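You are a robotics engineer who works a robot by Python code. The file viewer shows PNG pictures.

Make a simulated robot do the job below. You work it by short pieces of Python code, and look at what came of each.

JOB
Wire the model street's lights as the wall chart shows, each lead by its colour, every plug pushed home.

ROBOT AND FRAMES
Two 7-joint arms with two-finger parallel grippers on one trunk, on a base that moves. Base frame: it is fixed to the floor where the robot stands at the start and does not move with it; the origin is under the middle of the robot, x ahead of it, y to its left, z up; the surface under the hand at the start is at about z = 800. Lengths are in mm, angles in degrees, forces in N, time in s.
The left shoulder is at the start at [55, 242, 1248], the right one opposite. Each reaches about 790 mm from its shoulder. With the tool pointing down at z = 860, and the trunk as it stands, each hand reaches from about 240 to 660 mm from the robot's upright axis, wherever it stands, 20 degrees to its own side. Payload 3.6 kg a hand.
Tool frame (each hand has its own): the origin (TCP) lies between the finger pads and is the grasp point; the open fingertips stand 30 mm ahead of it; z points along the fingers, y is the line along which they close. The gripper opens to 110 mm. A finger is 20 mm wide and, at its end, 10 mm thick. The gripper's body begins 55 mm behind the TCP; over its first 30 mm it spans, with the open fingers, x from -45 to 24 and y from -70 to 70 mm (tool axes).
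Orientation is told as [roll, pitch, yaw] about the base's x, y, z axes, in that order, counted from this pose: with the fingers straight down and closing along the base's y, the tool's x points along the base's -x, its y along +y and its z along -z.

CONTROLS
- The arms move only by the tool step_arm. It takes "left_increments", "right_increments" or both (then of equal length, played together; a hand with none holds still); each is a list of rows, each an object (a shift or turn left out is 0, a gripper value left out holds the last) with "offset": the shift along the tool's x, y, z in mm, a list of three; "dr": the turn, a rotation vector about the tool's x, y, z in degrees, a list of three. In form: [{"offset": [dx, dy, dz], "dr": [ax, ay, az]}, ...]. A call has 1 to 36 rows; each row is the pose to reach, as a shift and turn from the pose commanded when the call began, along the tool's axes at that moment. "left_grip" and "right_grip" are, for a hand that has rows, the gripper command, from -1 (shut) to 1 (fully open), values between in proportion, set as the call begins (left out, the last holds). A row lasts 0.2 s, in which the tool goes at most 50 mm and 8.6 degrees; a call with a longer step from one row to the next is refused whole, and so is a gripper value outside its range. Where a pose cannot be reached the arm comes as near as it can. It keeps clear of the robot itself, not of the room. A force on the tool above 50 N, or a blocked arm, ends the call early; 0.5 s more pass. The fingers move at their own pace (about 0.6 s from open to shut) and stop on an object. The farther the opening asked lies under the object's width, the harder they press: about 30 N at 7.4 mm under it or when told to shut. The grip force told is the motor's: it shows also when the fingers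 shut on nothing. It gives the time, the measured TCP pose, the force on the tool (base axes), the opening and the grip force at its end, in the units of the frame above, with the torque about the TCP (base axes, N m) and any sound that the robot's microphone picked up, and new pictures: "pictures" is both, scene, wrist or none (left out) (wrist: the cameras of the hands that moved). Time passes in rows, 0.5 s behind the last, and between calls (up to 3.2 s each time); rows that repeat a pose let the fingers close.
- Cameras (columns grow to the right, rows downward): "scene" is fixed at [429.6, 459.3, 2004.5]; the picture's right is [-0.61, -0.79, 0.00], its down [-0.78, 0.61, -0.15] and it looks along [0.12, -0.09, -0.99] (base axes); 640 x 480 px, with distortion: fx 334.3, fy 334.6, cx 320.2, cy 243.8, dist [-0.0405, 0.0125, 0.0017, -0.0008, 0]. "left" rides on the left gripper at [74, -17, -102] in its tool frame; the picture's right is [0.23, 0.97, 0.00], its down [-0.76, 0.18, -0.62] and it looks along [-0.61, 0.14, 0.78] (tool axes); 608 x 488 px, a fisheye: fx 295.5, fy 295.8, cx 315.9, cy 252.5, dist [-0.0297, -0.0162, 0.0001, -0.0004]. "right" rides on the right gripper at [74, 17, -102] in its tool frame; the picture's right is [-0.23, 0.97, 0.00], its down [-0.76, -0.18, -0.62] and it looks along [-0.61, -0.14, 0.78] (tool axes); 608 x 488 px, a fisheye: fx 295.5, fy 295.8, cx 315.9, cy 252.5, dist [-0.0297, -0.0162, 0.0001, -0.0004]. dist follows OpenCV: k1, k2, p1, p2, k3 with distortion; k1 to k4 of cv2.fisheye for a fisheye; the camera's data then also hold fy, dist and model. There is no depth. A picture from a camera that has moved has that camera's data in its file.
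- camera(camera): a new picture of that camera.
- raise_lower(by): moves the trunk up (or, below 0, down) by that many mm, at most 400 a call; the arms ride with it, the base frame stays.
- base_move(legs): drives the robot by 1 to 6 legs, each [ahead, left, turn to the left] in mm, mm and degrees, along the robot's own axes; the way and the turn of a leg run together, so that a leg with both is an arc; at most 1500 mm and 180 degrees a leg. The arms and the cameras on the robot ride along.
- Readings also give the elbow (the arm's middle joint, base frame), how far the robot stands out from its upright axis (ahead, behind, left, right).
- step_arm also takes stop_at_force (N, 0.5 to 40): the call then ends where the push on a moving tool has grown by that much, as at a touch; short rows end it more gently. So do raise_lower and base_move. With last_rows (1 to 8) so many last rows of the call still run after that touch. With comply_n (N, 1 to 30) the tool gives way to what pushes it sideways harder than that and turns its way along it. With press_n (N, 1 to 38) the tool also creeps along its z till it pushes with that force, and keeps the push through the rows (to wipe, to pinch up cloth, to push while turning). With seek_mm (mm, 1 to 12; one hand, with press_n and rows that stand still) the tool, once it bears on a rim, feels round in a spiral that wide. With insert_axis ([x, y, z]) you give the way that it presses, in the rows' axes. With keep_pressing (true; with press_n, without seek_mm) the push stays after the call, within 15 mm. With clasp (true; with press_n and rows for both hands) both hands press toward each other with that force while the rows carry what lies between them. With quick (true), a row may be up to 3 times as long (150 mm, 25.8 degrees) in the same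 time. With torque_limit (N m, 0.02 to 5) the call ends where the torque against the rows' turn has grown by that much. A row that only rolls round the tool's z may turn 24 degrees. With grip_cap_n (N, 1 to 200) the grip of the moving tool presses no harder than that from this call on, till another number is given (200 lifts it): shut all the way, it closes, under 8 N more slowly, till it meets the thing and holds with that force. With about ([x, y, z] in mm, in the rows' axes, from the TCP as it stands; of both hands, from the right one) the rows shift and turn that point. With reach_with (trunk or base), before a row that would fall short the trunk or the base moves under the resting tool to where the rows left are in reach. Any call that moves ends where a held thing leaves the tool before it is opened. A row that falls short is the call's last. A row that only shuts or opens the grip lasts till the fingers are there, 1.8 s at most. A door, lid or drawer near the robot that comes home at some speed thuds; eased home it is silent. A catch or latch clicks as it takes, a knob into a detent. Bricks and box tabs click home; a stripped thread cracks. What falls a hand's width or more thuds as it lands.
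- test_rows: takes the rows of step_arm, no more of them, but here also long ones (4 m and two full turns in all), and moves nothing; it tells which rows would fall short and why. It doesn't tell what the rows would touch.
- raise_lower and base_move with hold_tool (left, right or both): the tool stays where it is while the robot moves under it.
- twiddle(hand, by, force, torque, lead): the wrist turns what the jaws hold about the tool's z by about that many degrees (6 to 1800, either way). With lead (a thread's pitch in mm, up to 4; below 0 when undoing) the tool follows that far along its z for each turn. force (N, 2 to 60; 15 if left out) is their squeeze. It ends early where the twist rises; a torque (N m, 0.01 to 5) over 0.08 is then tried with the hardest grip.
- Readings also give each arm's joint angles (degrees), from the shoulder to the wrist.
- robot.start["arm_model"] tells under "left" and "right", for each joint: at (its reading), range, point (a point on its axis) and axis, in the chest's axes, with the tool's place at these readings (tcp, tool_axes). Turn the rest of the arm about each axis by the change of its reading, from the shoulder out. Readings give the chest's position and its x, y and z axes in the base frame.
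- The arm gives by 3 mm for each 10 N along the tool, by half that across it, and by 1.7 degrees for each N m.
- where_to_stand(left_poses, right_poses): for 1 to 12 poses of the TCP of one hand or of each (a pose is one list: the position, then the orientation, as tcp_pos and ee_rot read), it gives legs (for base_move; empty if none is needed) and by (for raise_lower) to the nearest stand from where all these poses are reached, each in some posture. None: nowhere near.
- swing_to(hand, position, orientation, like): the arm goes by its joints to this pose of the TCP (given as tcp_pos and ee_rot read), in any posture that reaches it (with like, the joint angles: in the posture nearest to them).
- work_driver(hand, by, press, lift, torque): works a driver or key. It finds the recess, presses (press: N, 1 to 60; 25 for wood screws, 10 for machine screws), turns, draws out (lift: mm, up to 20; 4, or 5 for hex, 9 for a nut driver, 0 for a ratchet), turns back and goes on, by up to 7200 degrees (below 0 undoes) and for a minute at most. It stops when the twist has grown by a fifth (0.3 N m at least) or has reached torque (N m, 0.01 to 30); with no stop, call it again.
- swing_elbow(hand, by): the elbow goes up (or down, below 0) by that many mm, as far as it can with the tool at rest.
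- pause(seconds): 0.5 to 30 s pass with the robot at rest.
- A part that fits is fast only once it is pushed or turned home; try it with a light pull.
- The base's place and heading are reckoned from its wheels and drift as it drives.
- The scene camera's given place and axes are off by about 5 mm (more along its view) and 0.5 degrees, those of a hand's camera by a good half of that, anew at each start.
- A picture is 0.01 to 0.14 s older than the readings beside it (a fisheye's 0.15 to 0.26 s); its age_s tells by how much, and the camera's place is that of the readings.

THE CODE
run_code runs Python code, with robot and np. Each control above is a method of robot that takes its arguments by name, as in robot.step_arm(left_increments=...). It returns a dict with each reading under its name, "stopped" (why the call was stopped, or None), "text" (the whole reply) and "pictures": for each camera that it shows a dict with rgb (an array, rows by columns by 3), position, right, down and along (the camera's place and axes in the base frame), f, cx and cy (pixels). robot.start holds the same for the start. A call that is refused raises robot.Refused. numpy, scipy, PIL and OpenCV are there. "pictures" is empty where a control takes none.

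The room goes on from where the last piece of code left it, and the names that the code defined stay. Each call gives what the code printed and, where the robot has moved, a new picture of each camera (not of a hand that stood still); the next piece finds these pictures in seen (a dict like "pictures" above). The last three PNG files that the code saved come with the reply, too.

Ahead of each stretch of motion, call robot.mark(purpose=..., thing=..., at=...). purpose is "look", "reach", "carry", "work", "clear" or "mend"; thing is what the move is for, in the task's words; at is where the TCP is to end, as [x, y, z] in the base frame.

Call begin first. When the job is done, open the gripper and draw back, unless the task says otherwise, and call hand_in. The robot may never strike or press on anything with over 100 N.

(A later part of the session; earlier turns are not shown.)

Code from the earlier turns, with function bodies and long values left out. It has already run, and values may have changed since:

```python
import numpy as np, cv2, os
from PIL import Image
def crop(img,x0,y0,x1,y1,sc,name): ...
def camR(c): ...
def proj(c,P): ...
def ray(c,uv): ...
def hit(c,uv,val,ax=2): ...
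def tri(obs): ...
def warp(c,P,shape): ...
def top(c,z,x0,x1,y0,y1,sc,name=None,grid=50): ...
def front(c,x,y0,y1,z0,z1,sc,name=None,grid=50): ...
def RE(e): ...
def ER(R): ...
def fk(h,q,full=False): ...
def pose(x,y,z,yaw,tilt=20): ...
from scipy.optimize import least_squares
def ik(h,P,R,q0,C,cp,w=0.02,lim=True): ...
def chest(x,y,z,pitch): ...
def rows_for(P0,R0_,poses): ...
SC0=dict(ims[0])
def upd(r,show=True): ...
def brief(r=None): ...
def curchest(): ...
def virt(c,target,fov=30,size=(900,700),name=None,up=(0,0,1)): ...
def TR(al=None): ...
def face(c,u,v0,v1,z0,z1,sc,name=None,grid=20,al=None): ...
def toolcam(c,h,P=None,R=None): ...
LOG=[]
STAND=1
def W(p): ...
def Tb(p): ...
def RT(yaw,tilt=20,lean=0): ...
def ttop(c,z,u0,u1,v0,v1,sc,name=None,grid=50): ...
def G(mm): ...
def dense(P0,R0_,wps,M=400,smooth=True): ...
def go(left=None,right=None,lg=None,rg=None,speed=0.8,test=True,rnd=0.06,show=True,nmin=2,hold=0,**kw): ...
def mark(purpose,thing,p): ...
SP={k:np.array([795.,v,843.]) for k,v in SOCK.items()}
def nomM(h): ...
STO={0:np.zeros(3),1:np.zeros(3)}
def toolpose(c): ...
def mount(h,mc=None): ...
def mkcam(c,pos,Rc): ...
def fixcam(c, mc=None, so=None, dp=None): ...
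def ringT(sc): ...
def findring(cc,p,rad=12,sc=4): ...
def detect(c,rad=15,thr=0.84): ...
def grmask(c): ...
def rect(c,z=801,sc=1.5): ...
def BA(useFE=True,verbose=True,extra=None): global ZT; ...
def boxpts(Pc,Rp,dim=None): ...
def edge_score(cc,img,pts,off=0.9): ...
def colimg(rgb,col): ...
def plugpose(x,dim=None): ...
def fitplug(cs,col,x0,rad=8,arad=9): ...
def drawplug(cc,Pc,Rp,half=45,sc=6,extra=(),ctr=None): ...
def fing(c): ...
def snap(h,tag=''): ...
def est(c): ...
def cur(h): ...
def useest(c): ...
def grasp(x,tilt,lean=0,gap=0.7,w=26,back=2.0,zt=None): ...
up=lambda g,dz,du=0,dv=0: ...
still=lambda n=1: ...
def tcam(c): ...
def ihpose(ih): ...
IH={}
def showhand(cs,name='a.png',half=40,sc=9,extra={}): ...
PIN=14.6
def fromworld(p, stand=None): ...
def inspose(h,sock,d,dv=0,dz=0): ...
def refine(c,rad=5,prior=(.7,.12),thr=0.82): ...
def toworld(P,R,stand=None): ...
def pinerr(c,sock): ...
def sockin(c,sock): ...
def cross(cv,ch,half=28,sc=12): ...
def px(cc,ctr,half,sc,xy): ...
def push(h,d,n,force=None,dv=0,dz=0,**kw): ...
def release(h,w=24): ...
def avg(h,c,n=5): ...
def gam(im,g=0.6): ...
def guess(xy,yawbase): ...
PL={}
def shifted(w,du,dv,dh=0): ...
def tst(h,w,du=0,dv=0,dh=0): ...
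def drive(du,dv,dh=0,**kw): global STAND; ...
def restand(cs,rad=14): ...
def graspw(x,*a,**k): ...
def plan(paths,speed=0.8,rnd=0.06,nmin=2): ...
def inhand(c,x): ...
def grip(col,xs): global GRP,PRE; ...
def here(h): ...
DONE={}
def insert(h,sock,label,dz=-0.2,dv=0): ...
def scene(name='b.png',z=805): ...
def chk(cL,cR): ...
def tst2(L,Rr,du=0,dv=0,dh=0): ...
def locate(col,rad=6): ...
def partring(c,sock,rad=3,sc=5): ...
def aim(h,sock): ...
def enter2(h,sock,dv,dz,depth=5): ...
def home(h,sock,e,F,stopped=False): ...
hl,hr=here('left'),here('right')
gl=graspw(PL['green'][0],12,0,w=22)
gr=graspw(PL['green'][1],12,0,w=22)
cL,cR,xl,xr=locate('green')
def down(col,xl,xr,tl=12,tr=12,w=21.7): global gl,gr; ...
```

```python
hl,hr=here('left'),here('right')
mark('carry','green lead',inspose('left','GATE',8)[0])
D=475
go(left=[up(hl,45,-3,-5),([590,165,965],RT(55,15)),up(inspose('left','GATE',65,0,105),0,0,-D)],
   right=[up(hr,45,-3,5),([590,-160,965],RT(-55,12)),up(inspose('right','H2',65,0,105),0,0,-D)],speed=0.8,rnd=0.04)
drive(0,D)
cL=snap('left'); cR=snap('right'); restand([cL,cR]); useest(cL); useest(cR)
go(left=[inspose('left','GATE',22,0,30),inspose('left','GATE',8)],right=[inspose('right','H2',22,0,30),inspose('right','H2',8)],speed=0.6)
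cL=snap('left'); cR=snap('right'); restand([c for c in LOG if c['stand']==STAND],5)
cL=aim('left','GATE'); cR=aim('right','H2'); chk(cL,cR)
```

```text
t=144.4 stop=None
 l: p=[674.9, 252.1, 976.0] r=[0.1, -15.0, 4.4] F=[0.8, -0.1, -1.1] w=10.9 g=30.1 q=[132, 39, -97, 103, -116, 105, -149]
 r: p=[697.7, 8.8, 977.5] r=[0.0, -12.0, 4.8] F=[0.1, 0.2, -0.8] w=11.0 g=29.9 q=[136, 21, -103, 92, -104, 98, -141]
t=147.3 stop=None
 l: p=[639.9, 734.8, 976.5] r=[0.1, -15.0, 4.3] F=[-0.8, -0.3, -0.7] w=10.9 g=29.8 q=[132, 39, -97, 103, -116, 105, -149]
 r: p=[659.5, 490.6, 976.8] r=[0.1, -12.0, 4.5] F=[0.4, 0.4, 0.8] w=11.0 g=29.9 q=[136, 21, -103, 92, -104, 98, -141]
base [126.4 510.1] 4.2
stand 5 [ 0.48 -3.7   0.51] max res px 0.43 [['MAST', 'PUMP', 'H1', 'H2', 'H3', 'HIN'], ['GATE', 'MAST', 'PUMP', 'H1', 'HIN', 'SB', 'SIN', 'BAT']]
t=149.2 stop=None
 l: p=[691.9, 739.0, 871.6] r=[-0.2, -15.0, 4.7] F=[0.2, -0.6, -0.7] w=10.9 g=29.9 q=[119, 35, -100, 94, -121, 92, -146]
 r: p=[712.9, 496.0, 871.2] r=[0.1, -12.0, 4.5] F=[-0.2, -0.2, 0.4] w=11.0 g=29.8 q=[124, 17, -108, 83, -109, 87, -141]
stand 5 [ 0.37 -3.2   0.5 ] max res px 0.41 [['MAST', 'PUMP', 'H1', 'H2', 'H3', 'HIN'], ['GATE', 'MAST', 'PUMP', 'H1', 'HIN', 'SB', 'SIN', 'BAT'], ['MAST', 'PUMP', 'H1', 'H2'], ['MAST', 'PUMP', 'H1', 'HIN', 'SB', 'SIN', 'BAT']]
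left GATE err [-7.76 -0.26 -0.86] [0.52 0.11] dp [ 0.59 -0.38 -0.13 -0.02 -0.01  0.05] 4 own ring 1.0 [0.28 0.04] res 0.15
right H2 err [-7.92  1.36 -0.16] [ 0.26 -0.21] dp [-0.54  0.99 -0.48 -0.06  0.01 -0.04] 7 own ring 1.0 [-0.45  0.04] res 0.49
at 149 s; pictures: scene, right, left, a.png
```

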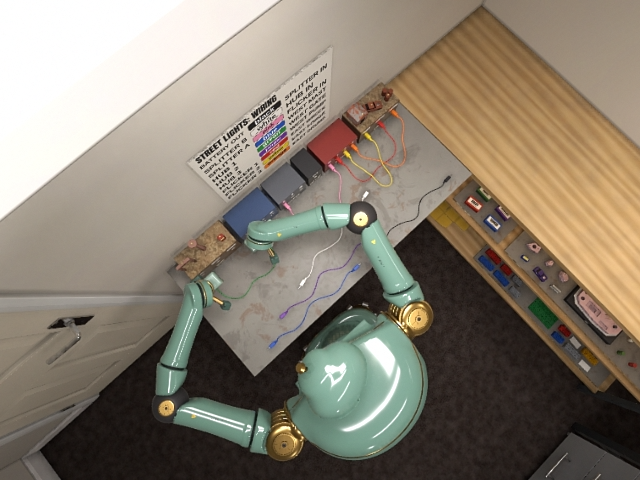

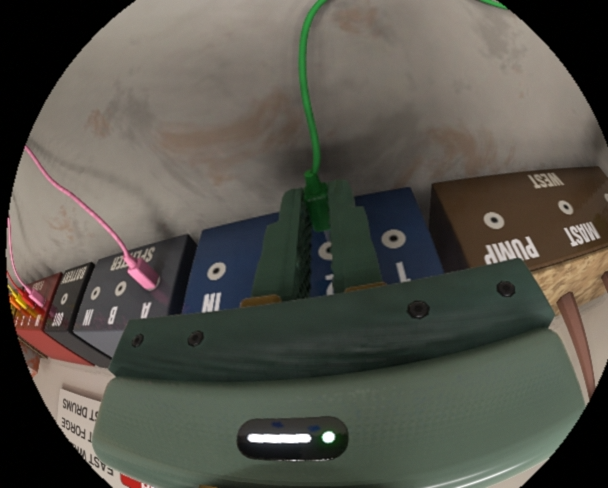

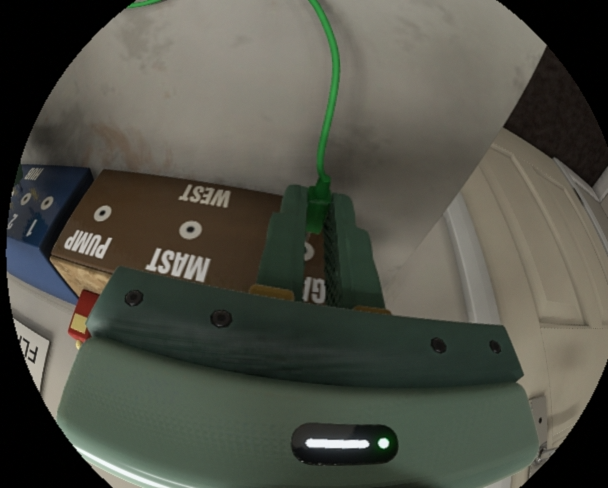

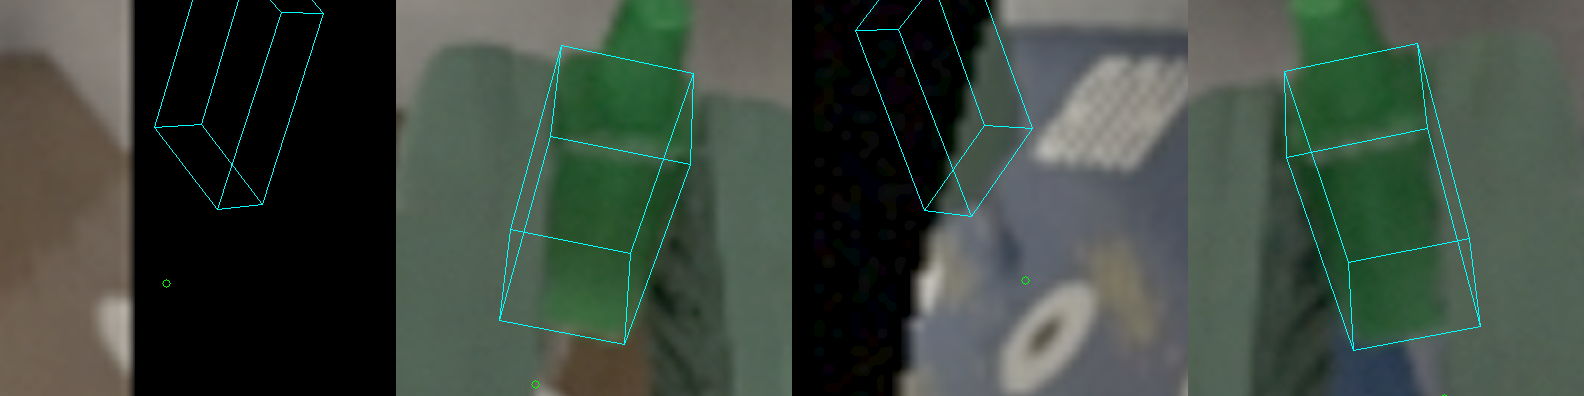

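```python
def remap(cs,keys):
    st=cs[0]['stand']; n=len(keys); base={k:SP[k].copy() for k in keys}
    def f(x):
        sp=dict(SP); 
        for i,k in enumerate(keys): sp[k]=base[k]+[x[3+n]*(base[k][1]>520),x[3+i],0]
        o=4+n
        r=[((proj(fixcam(c,so=x[:3],dp=x[o+6*i:o+6+6*i]),[W(sp[k]) for k in c['rings']])-np.array(list(c['rings'].values()))).ravel()/0.2) for i,c in enumerate(cs)]
        return np.r_[np.concatenate(r),x[o:]/np.tile([.6,.6,.6,.08,.08,.08],len(cs)),x[3:o]/1.0]
    x=least_squares(f,np.r_[STO[st],np.zeros(n+1+6*len(cs))]).x; STO[st]=x[:3]
    for i,k in enumerate(keys): SP[k]=base[k]+[x[3+n]*(base[k][1]>520),x[3+i],0]
    for i,c in enumerate(cs): c['dp']=x[4+n+6*i:10+n+6*i]
    print(x[:4+n].round(2),np.abs(f(x)[:sum(2*len(c['rings']) for c in cs)]).max()*0.2)
remap([c for c in LOG if c['stand']==STAND][:4],['GATE','MAST','PUMP','H1','H2','H3','HIN'])
cL=aim('left','GATE'); cR=aim('right','H2')
def insert(h,sock,label,dz=0,dv=0):
    mark('work',label,inspose(h,sock,-PIN)[0])
    r=go(**{h:[inspose(h,sock,3.5,dv,dz),inspose(h,sock,-5.5,dv,dz)]},speed=0.05,stop_at_force=7,rnd=0.03,show=False)
    c=refine(snap(h,sock)); e,a=pinerr(c,sock); F=Tb(r[h+'_contact_force'])
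    print('enter',e.round(2),'F',F.round(1),(r['stopped'] or '')[:20],len(c['rings']))
    if e[0]<2: return False
    return home(h,sock,e,F)
ok=insert('right','H2','green plug into HUB 2'); print(ok)
if ok:
    release('right',22)
    cL=aim('left','GATE')
    ok=insert('left','GATE','green plug into WEST GATE'); print(ok)
```

```text
[ 0.03 -2.88  0.55  1.42  0.93  0.33 -0.04 -0.08 -0.24 -0.25 -0.01] 0.1484860811382589
left GATE err [-8.59 -0.53 -0.29] [0.55 0.14] dp [ 0.11  0.39  0.57 -0.02 -0.02 -0.  ] 4 own ring 1.0 [-0.12 -0.08] res 0.08
right H2 err [-8.27  1.49  0.13] [ 0.31 -0.2 ] dp [-0.31 -0.24 -0.49  0.03  0.02 -0.01] 7 own ring 1.0 [-0.36  0.04] res 0.4
enter [ 2.37  0.01 -0.09] F [-2.6  0.7 -2.4]  7
right t 152.6 p [774.4 434.6 872.1] F [-21.3  -1.2  -1. ] T [-0.14, 0.64, -0.01] w 11.0  ['heard: snap']
 home [14.62  0.06 -0.88] [ 0.3 -1. ]
right t 153.5 p [773.4 435.1 871.1] F [ 2.4 -1.1 -2.1] T [-0.01, 0.05, -0.03] w 11.0  []
 pull [14.58  0.04 -0.63]
True
left GATE err [-8.78  0.15  0.48] [0.58 0.04] dp [ 0.26  0.61  0.    0.02 -0.    0.02] 3 own ring 1.0 [ 0.06 -0.11] res 0.15
enter [ 3.55 -0.03  0.58] F [-2.6  2.6  0.4]  3
left t 157.5 p [774.3 680.3 873.2] F [-19.    0.5  -1.2] T [-0.01, 0.36, 0.07] w 10.8  ['heard: snap']
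 home [14.27 -0.03  0.08] [ 0.4 -1. ]
left t 158.6 p [773.  679.8 872.7] F [3.  1.  1.7] T [0.02, -0.09, 0.04] w 10.8  []
 pull [14.27  0.04  0.23]
True
at 159 s; pictures: scene, right, left
```

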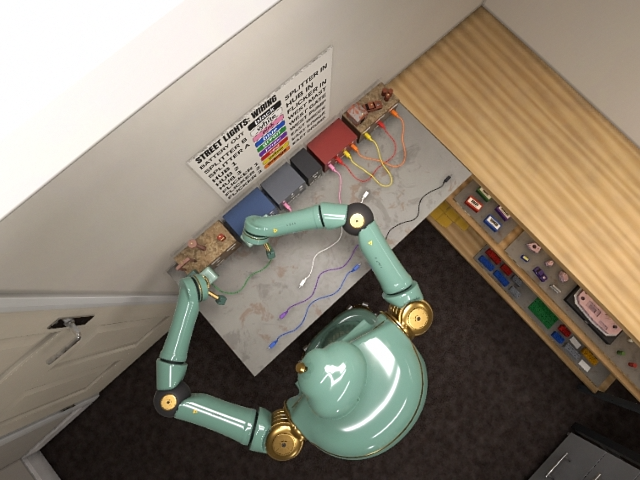

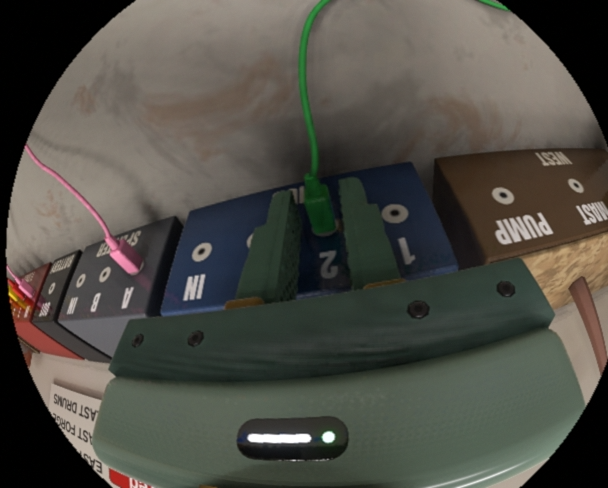

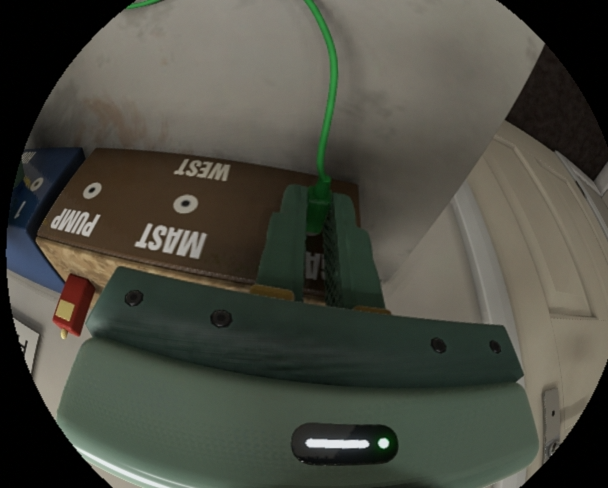

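```python
gl=graspw(PL['blue'][0],15,0,w=22); gr=graspw(PL['blue'][1],12,0,w=22)
hl,hr=here('left'),here('right')
for du,dv in((0,0),(-50,0),(-80,0),(-110,0),(-110,-30)):
    print(du,dv,tst2([up(gl,80,60),up(gl,50),gl],[up(gr,80,60),up(gr,50),gr],du,dv))
gl=graspw(PL['purple'][0],15,0,w=22); gr=graspw(PL['purple'][1],12,0,w=22)
for du,dv in((0,0),(0,-80),(-40,-80),(-60,-100)):
    print('purple',du,dv,tst2([up(gl,80,60),up(gl,50),gl],[up(gr,80,60),up(gr,50),gr],du,dv))
```

```text
0 0 right hand would fall short: row 2, 3 (row 2: joint 4 at its end (1 is at the shoulder); short by 35.0 mm and 0.0 degrees; the last pose is in reach with the trunk moved by 100.0 mm; with reach_with t
-50 0 ok
-80 0 ok
-110 0 ok
-110 -30 ok
purple 0 0 ok
purple 0 -80 ok
purple -40 -80 ok
purple -60 -100 ok
at 159 s; pictures: scene
```

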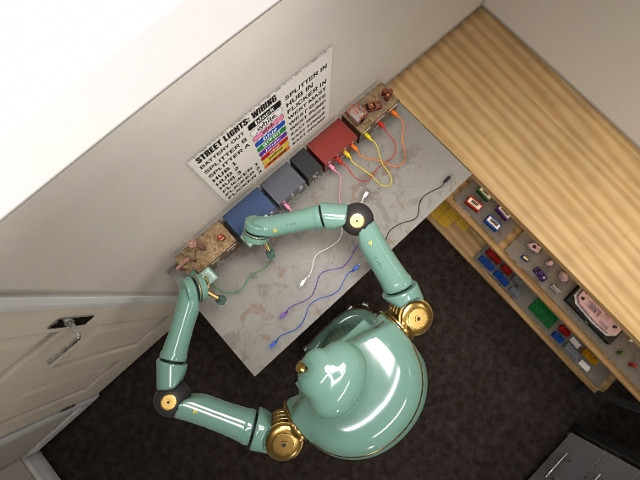

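```python
for du,dv in((-55,0),(-55,-30)):
    for a,b in(('MAST','H1'),('PUMP','H3')):
        wl=up(inspose('left',a,25),25,0,70); wr=up(inspose('right',b,40),40,0,-100)
        print(du,dv,a,tst2([wl,wl,wl],[inspose('right',b,30,0,40),inspose('right',b,8),inspose('right',b,-24)],du,dv),tst2([inspose('left',a,30,0,40),inspose('left',a,8),inspose('left',a,-24)],[wr,wr,wr],du,dv))
    for col in('blue','purple'):
        gl=graspw(PL[col][0],15,0,w=22); gr=graspw(PL[col][1],12,0,w=22)
        print(col,tst2([up(gl,80,60),up(gl,50),gl],[up(gr,80,60),up(gr,50),gr],du,dv))
```

```text
-55 0 MAST ok ok
-55 0 PUMP ok ok
blue ok
purple ok
-55 -30 MAST ok ok
-55 -30 PUMP ok ok
blue ok
purple ok
at 159 s; pictures: scene
```

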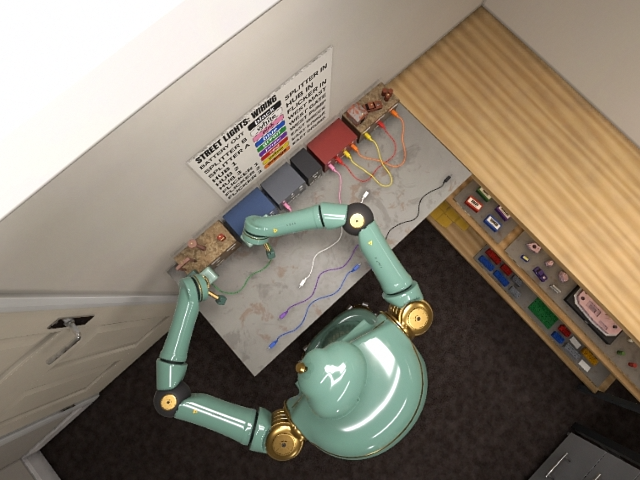

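```python
mark('clear','green plugs',[765,677,905])
release('left',22); hl,hr=here('left'),here('right')
gl=graspw(PL['blue'][0],15,0,w=22); gr=graspw(PL['blue'][1],12,0,w=22)
mark('reach','blue lead',gl[0])
du,dv=-60,-20
go(left=[up(hl,35,-8),([705,680,925],RT(22,15)),up(gl,55,-du,-dv)],right=[up(hr,35,-6),([705,400,925],RT(-22,12)),up(gr,55,-du,-dv)],speed=0.8,rnd=0.04)
drive(du,dv)
cL=snap('left'); cR=snap('right')
for c in(cL,cR): print(list(detect(c,10)))
_=scene()
```

```text
t=163.2 stop=None
 l: p=[458.3, 712.2, 888.2] r=[-0.1, -15.1, 93.3] F=[0.6, 0.1, 0.2] w=21.9 g=0.2 q=[117, 36, -90, 134, -126, 130, -40]
 r: p=[487.0, 335.1, 889.3] r=[0.1, -11.9, -86.2] F=[0.0, -0.5, 0.3] w=21.8 g=0.0 q=[132, 48, -105, 138, -114, 112, -40]
t=164.6 stop=None
 l: p=[398.8, 687.6, 887.5] r=[0.0, -15.1, 93.2] F=[-0.1, -0.2, 1.1] w=21.9 g=0.1 q=[117, 36, -90, 134, -126, 130, -40]
 r: p=[427.1, 310.9, 889.3] r=[-0.1, -12.0, -86.2] F=[0.2, -0.1, -2.1] w=21.8 g=0.1 q=[132, 48, -105, 137, -114, 112, -40]
base [ 64.3 491.8] 3.9
[]
[]
at 165 s; pictures: scene, right, left, b.png
```

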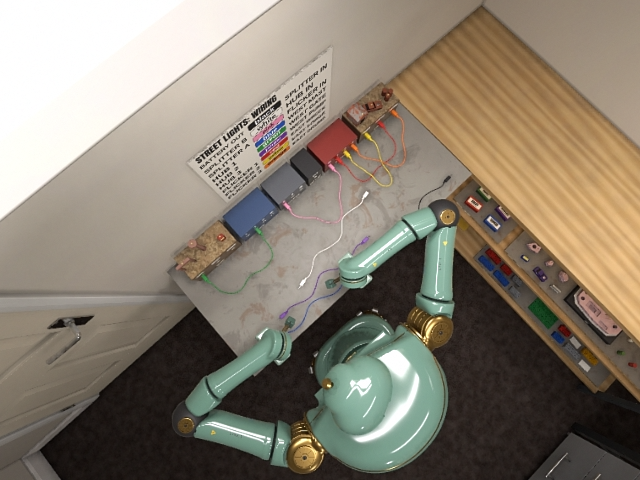

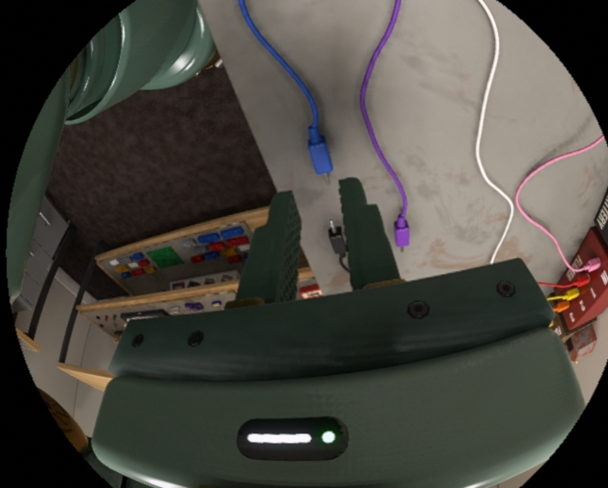

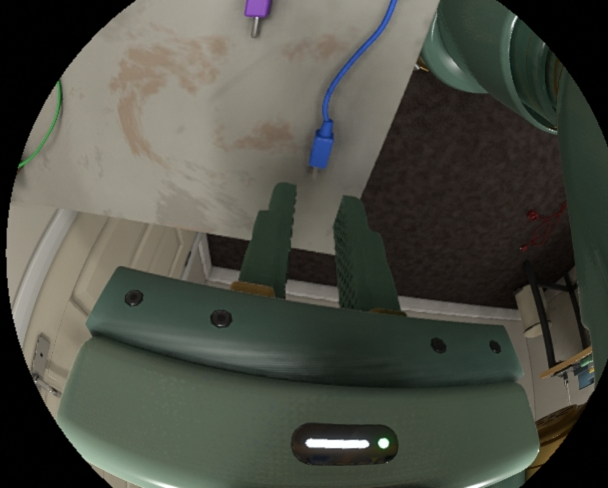

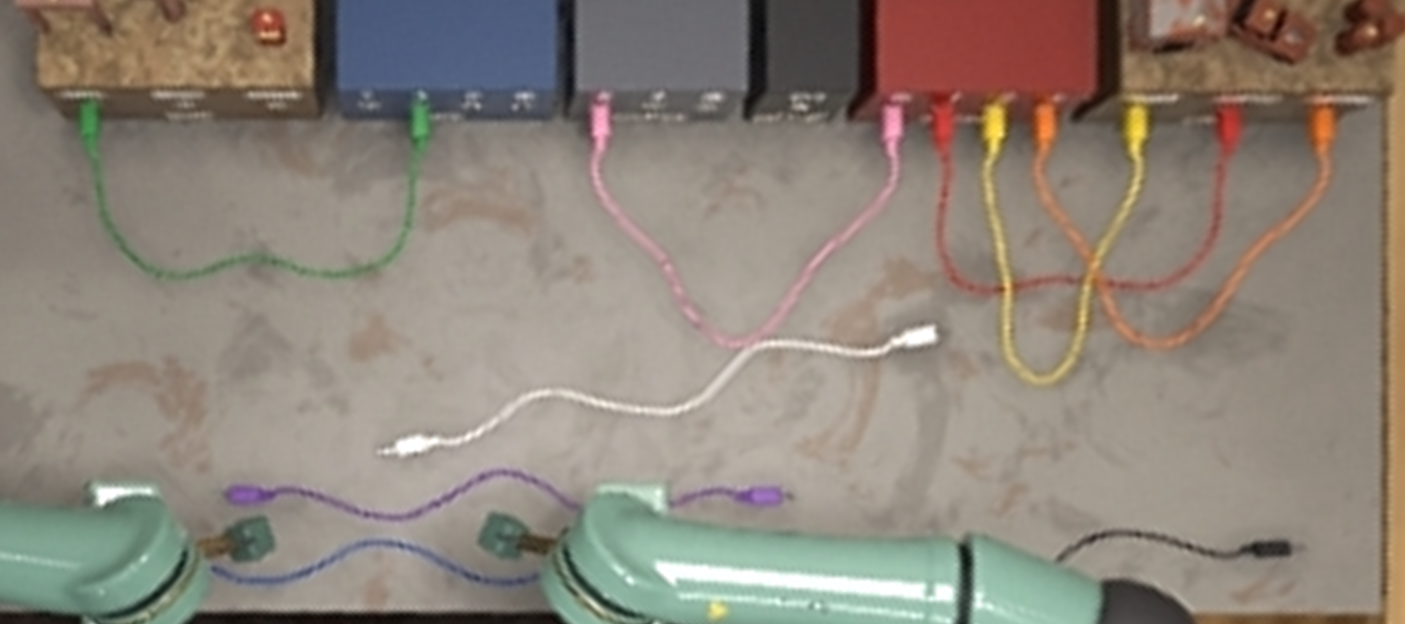

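```python
def locate(col,rad=6):
    cL=snap('left'); cR=snap('right')
    new=not any(c.get('rings') for c in LOG if c['stand']==STAND)
    if new:
        if sum(len(detect(c,12)) for c in(cL,cR))>=2: restand([cL,cR])
        else: cL['rings']={}; cR['rings']={}
    else: refine(cL); refine(cR)
    xl=fitplug([cL],col,PL[col][0],rad,9); xr=fitplug([cR],col,PL[col][1],rad,9)
    print(xl.round(1),PL[col][0].round(1),xr.round(1),PL[col][1].round(1))
    Image.fromarray(np.hstack([drawplug(fixcam(cL),*plugpose(xl),40,4),drawplug(fixcam(cR),*plugpose(xr),40,4)])).save('b.png')
    useest(cL); useest(cR)
    return cL,cR,xl,xr
cL,cR,xl,xr=locate('blue',8)
assert np.abs(xl-PL['blue'][0]).max()<7 and np.abs(xr-PL['blue'][1]).max()<7
down('blue',xl,xr,15,12)
```

```text
[450.5 655.7  90.6] [451.2 657.5  89.2] [452.9 256.6 -89.5] [453.  260.4 -90.3]
left z 832.85 plug [449.7 656.1  91.4] in hand [-2.61  1.11 28.4 ] 15.3 []
right z 832.28 plug [452.6 258.1 -90.1] in hand [-2.15 -0.29 27.18] 12.0 []
t=167.5 stop=None
 l: p=[398.9, 687.2, 832.7] r=[0.0, -15.2, 94.5] F=[0.5, 0.5, 1.4] w=10.7 g=30.8 q=[110, 35, -95, 134, -133, 125, -35]
 r: p=[429.3, 307.1, 832.6] r=[-0.3, -11.9, -85.2] F=[-0.2, 0.2, -0.1] w=10.8 g=29.9 q=[125, 48, -111, 138, -123, 107, -37]
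left 832.85 832.95 833.12 [-2.67 -0.55 28.19 15.3 ]
right 832.28 832.88 832.97 [-2.38 -0.6  27.27 12.04]
at 168 s; pictures: scene, right, left, b.png, a.png
```

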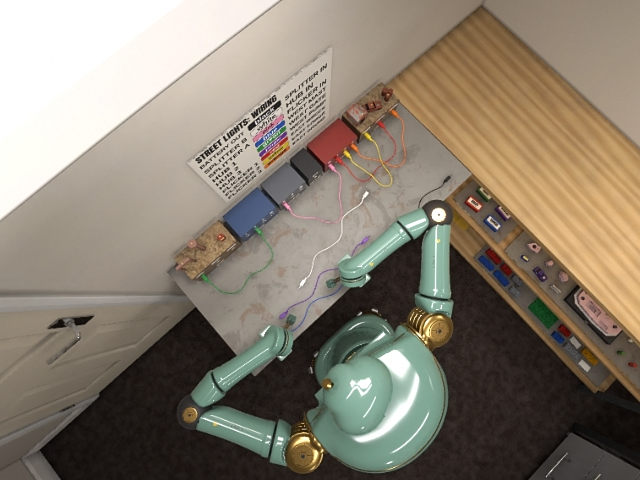

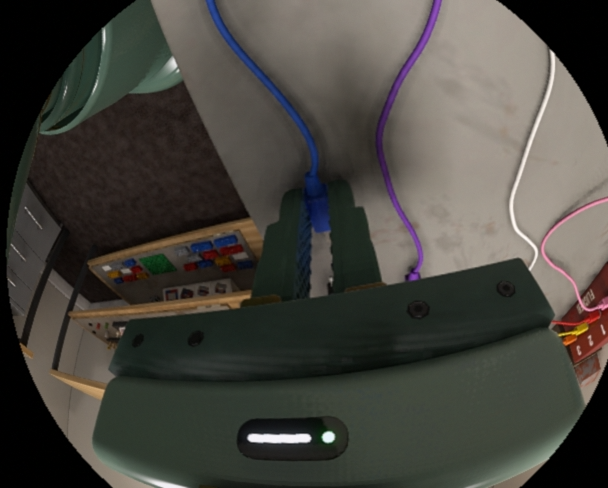

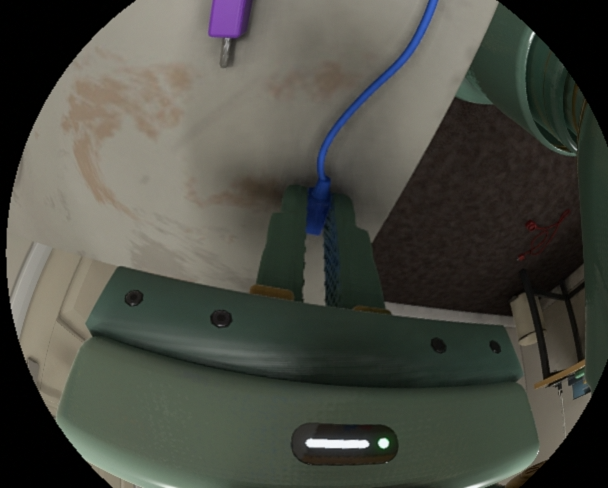

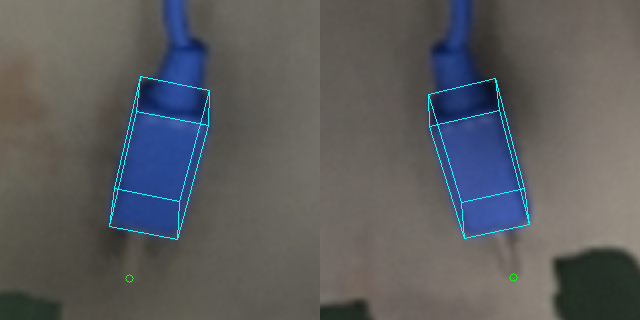

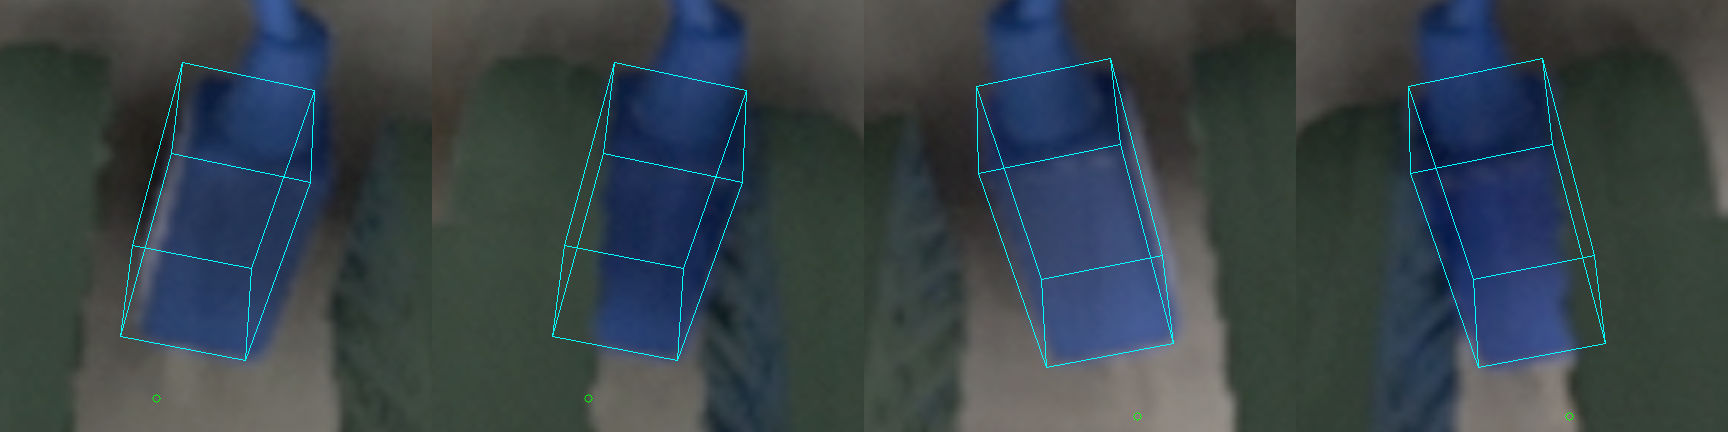

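```python
hl,hr=here('left'),here('right')
mark('carry','blue lead',inspose('right','H1',8)[0])
wl=up(inspose('left','MAST',25),30,0,55)
go(left=[up(hl,50,10,-5),([530,665,975],RT(58,15)),up(wl,70,-35),up(wl,15,-5),wl],
   right=[up(hr,50,15,5),([530,345,975],RT(-58,12)),inspose('right','H1',65,0,105),inspose('right','H1',24,0,30),inspose('right','H1',11)],speed=0.75,rnd=0.035)
cL=snap('left'); cR=snap('right'); restand([cL,cR],8)
cR=aim('right','H1'); chk(cL,cR)
```

```text
t=172.9 stop=None
 l: p=[674.5, 724.7, 902.5] r=[0.0, -15.3, 4.7] F=[-0.9, -1.0, -0.3] w=10.7 g=30.5 q=[122, 31, -101, 81, -117, 93, -156]
 r: p=[708.2, 533.8, 873.0] r=[-0.2, -12.3, 4.3] F=[0.4, 0.0, 0.0] w=10.7 g=30.2 q=[120, 0, -108, 53, -106, 89, -154]
stand 6 [ 1.92 -0.87  0.62] max res px 0.15 [['MAST', 'PUMP', 'H1'], ['MAST', 'PUMP', 'H3', 'HIN', 'SB', 'SIN', 'BAT']]
right H1 err [-9.3   1.36  0.67] [0.18 0.27] dp [-0.45 -0.39 -0.73 -0.02  0.02 -0.02] 7 own ring 1.0 [-0.28  0.1 ] res 0.29
at 173 s; pictures: scene, right, left, a.png
```

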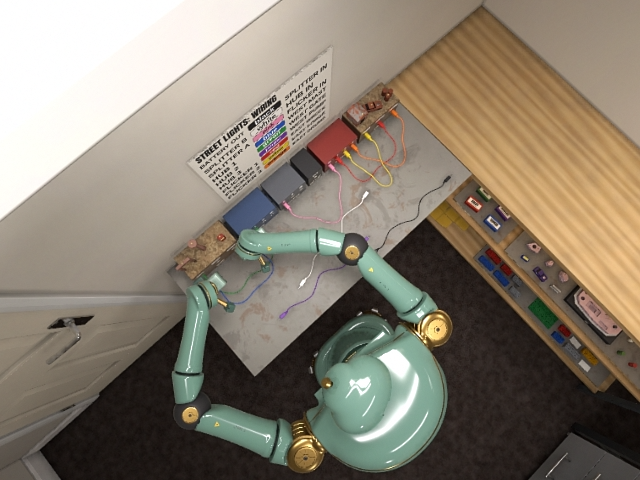

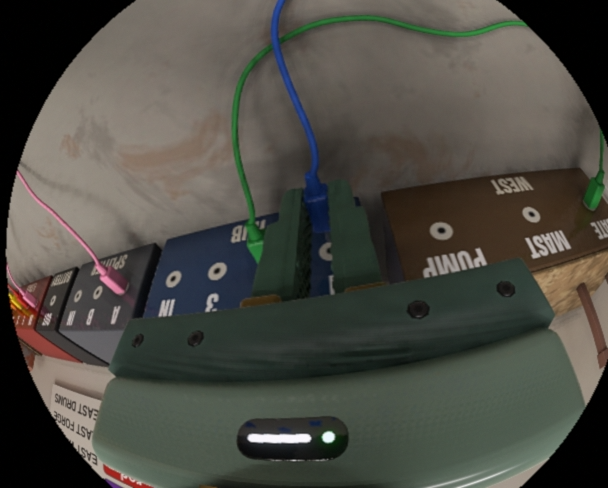

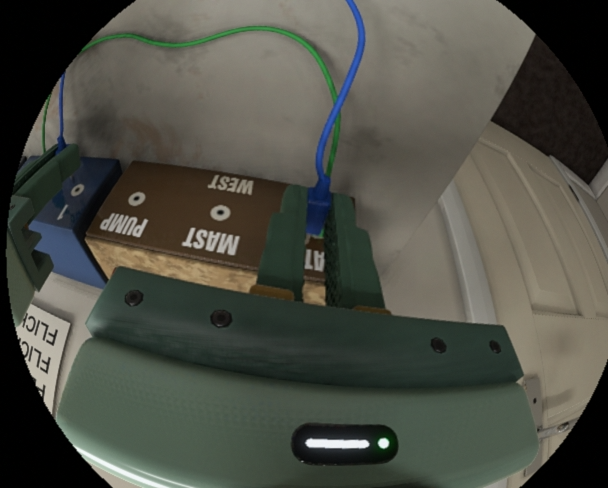

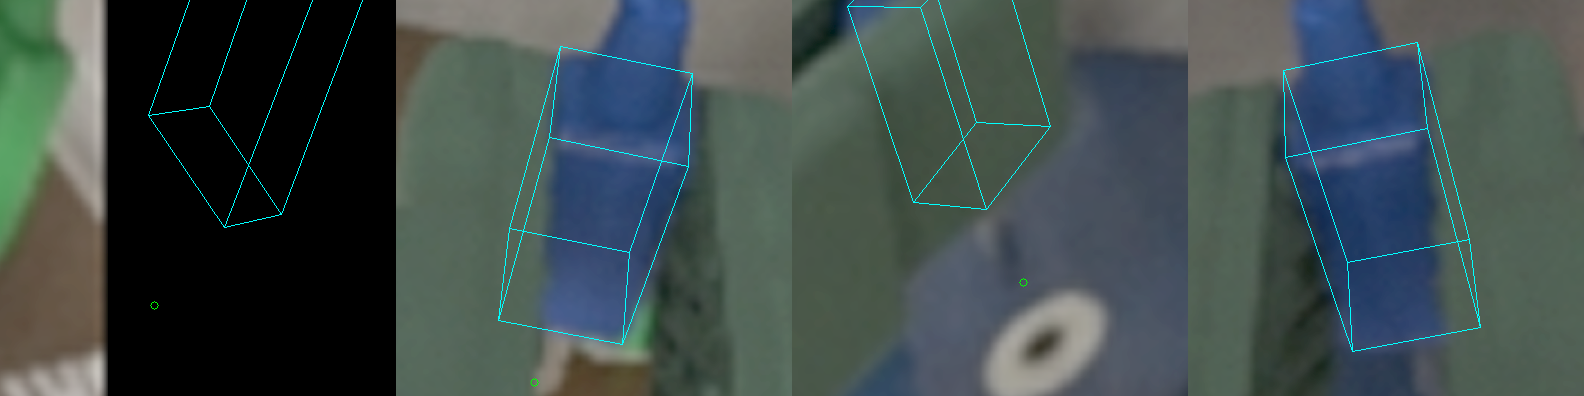

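```python
ok=insert('right','H1','blue plug into HUB 1',dz=-0.7); print(ok)
if ok:
    mark('clear','blue plug in HUB 1',[765,471,905])
    release('right',22); hr=here('right'); cL=refine(snap('left')); useest(cL)
    gr=graspw(PL['purple'][1],12,0,w=22)
    mark('carry','blue lead',inspose('left','MAST',8)[0])
    go(right=[up(hr,35,-6),([715,420,925],RT(-18,12)),([620,290,925],RT(-55,12)),up(gr,45)],
       left=[up(here('left'),1,0,-2),up(here('left'),0,3,-20),inspose('left','MAST',18,5,22),inspose('left','MAST',8)],speed=0.8,rnd=0.03)
    cL=aim('left','MAST')
    Image.fromarray(gam(drawplug(tcam(cL),*ihpose(IH['left']),40,5,sockin(cL,'MAST')))).save('a.png')
```

```text
enter [ 2.85 -0.17 -0.67] F [-1.9  0.5 -0.1]  6
right t 177.1 p [772.9 471.4 870.1] F [-8.3 -1.9  1.1] T [-0.08, 0.16, -0.04] w 10.7 stopped in row 7 (right hand): the force ['heard: snap']
 home [14.11  0.04 -0.77] [ 0.5 -1. ]
False
at 177 s; pictures: scene, right
```

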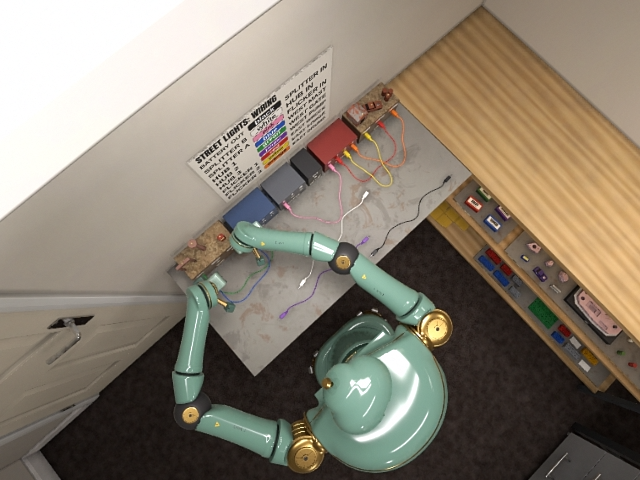

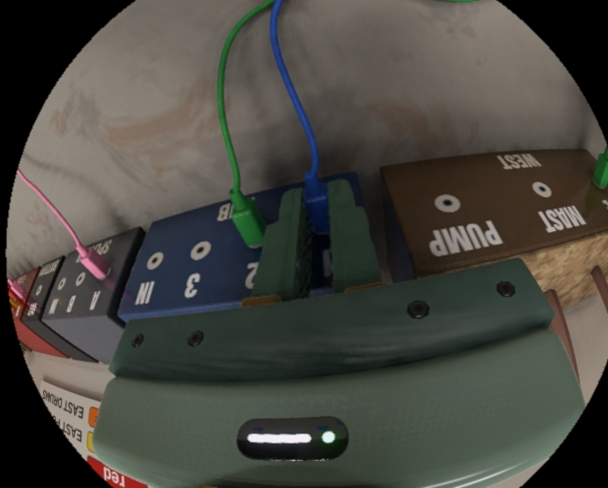

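```python
r=push('right',-3.8,2); c=refine(snap('right')); e=pinerr(c,'H1')[0]; print(e.round(2)); DONE['H1']=(14.11,25,round(e[0],2))
def home(h,sock,e,F,k=2.3):
    cmd=e[0]-F[0]/k
    r=push(h,13.8-0.9*e[2]+17.5/k-cmd,7,25,dv=float(np.clip(F[1]/5,-.5,.5)),dz=float(np.clip(F[2]/4,-.6,.6))); sn='snap' in r['text']
    c=refine(snap(h,sock)); e,a=pinerr(c,sock); F=-Tb(r[h+'_contact_force'])[0]; print(' home',e.round(2),a.round(1))
    if not(sn and e[0]+0.9*e[2]>12.7 and (F>14 or r['stopped'])): return False
    r=push(h,-(F+2.6)/(k if r['stopped'] else max(F/(17.5/k),2.2)*0.97),3)
    c=refine(snap(h,sock)); e2,a=pinerr(c,sock); print(' pull',e2.round(2))
    DONE[sock]=(round(e[0],2),round(F,1),round(e2[0],2)); useest(c)
    return e2[0]>e[0]-0.8
if e[0]>13.4:
    mark('clear','blue plug in HUB 1',[765,471,905])
    release('right',22); hr=here('right'); cL=refine(snap('left')); useest(cL)
    gr=graspw(PL['purple'][1],12,0,w=22)
    mark('carry','blue lead',inspose('left','MAST',8)[0])
    go(right=[up(hr,35,-6),([715,420,925],RT(-18,12)),([620,290,925],RT(-55,12)),up(gr,45)],
       left=[up(here('left'),1,0,-2),up(here('left'),0,3,-20),inspose('left','MAST',18,5,22),inspose('left','MAST',8)],speed=0.8,rnd=0.03)
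    cL=aim('left','MAST')
    Image.fromarray(gam(drawplug(tcam(cL),*ihpose(IH['left']),40,5,sockin(cL,'MAST')))).save('a.png')
```

```text
right t 177.7 p [773.6 470.5 870.8] F [ 0.1 -0.1  2.9] T [-0.03, -0.05, 0.01] w 10.7  []
[14.17  0.05 -0.61]
t=183.1 stop=None
 l: p=[697.6, 668.2, 872.2] r=[0.0, -15.2, 4.7] F=[-0.1, 0.1, -0.6] w=10.6 g=29.7 q=[118, 21, -101, 73, -117, 90, -153]
 r: p=[486.0, 220.6, 875.7] r=[0.4, -11.8, -87.3] F=[1.0, 0.2, 0.1] w=21.7 g=0.1 q=[139, 62, -118, 128, -121, 111, -62]
left MAST err [-8.03 -0.29 -0.36] [ 0.59 -0.11] dp [-1.05 -0.1  -0.32  0.01  0.02 -0.1 ] 3 own ring 1.0 [-0.18  0.02] res 0.17
at 183 s; pictures: scene, right, left, a.png
```

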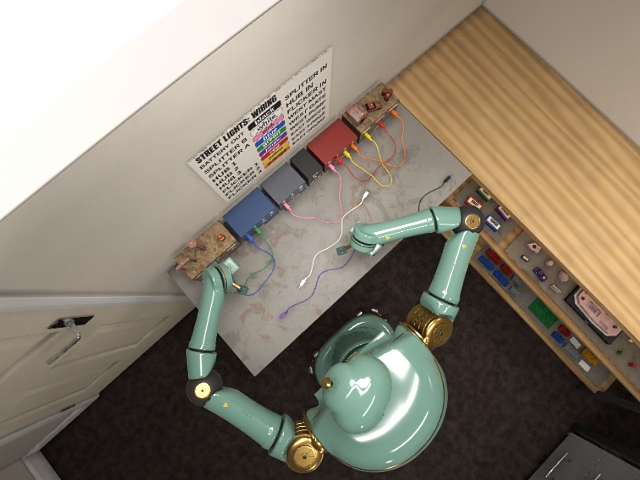

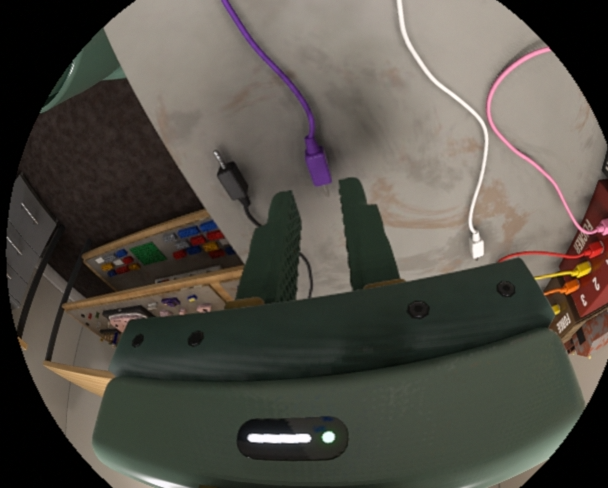

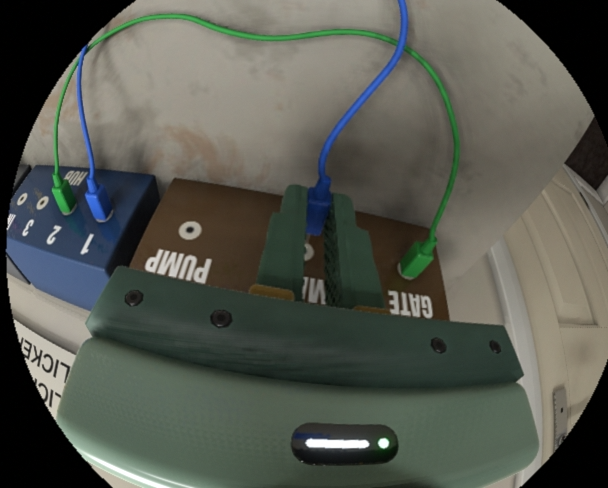

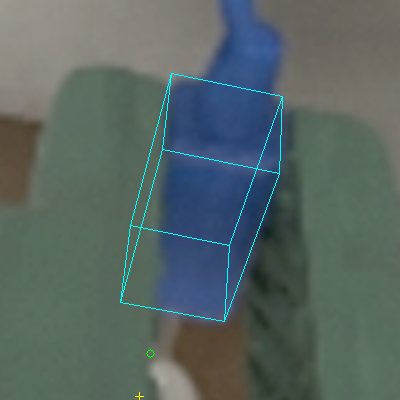

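```python
ok=insert('left','MAST','blue plug into WEST MAST',dz=0.1); print(ok)
if ok:
    mark('clear','blue plug in WEST MAST',[765,608,905])
    release('left',22); hl=here('left')
    gl=graspw(PL['purple'][0],12,0,w=22)
    mark('reach','purple lead',gl[0])
    go(left=[up(hl,35,-8),([705,600,925],RT(22,15)),up(gl,75,25),up(gl,45)],speed=0.8,rnd=0.04)
    cL,cR,xl,xr=locate('purple')
```

```text
enter [ 3.26 -0.25 -0.92] F [-2.   1.  -3.5]  3
left t 186.5 p [773.2 608.5 870.7] F [-20.3   0.6  -0.5] T [-0.06, 0.58, 0.03] w 10.6  ['heard: snap']
 home [15.29 -0.21 -1.85] [ 0.2 -1.4]
left t 187.3 p [772.3 608.9 870.5] F [-1.1 -1.  -2.4] T [-0.06, 0.12, -0.01] w 10.6  []
 pull [15.38 -0.18 -1.51]
True
t=192.0 stop=None
 l: p=[456.5, 599.5, 876.1] r=[0.1, -11.9, 92.2] F=[-0.6, -0.5, -0.1] w=21.9 g=0.0 q=[116, 20, -91, 115, -125, 124, -40]
 r: p=[487.0, 219.9, 874.7] r=[0.3, -11.8, -87.2] F=[0.1, 1.0, 1.0] w=21.7 g=0.0 q=[139, 63, -118, 128, -121, 111, -63]
[501.7 564.2  90.6] [502.4 564.9  88.3] [505.8 164.6 -89.8] [505.  167.7 -91.3]
at 192 s; pictures: scene, left, b.png
```

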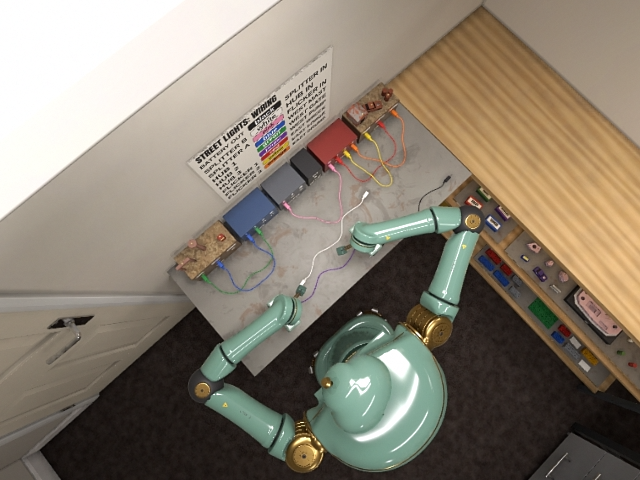

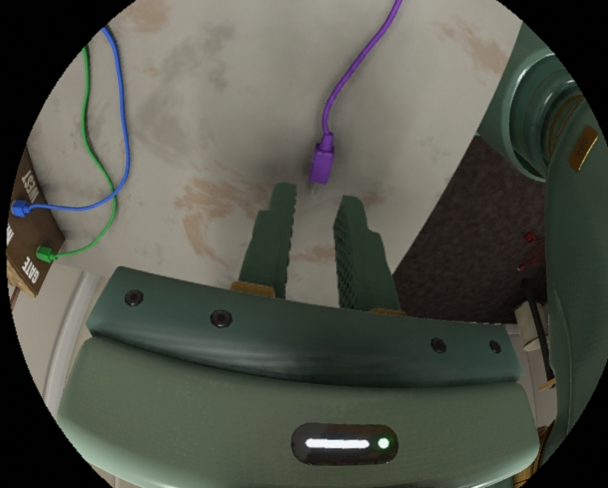

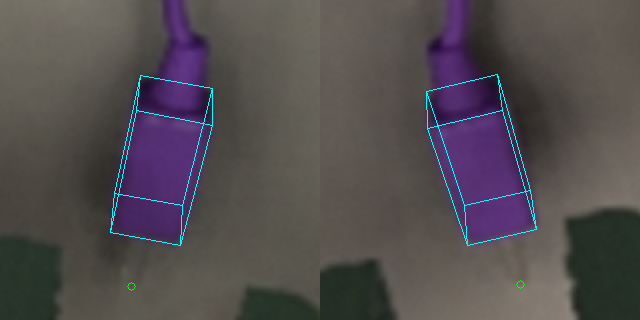

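```python
def home(h,sock,e,F,k=2.3):
    cmd=e[0]-F[0]/k
    r=push(h,13.8-0.9*e[2]+17/k-cmd,7,27,dv=float(np.clip(F[1]/5,-.5,.5)),dz=float(np.clip(F[2]/4,-.6,.6))); sn='snap' in r['text']
    c=refine(snap(h,sock)); e,a=pinerr(c,sock); F=-Tb(r[h+'_contact_force'])[0]; print(' home',e.round(2),a.round(1))
    if not(sn and e[0]+0.9*e[2]>12.7 and (F>14 or r['stopped'])): return False
    r=push(h,-(F+2.8)/2.2,3)
    if Tb(r[h+'_contact_force'])[0]<1: r=push(h,-1.2,1)
    c=refine(snap(h,sock)); e2,a=pinerr(c,sock); print(' pull',e2.round(2))
    DONE[sock]=(round(e[0],2),round(F,1),round(e2[0],2)); useest(c)
    return e2[0]>e[0]-0.8
down('purple',xl,xr,12,12)
```

```text
left z 832.3 plug [504.2 563.2  91.2] in hand [-1.62 -1.29 27.13] 12.4 []
right z 834.96 plug [505.5 166.7 -90.4] in hand [-2.15  0.29 29.93] 12.2 []
t=194.2 stop=None
 l: p=[456.9, 598.6, 832.4] r=[-0.2, -12.4, 94.7] F=[-0.8, 0.2, 0.1] w=10.8 g=29.9 q=[111, 19, -94, 114, -129, 121, -35]
 r: p=[485.9, 217.9, 834.6] r=[-0.2, -12.1, -86.0] F=[-0.1, 0.0, 0.2] w=10.7 g=29.8 q=[133, 63, -120, 129, -125, 106, -60]
left 832.3 832.1 832.97 [-1.67 -0.55 26.91 12.39]
right 834.96 834.69 832.97 [-1.81 -0.6  29.05 12.16]
at 194 s; pictures: scene, right, left, a.png
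```

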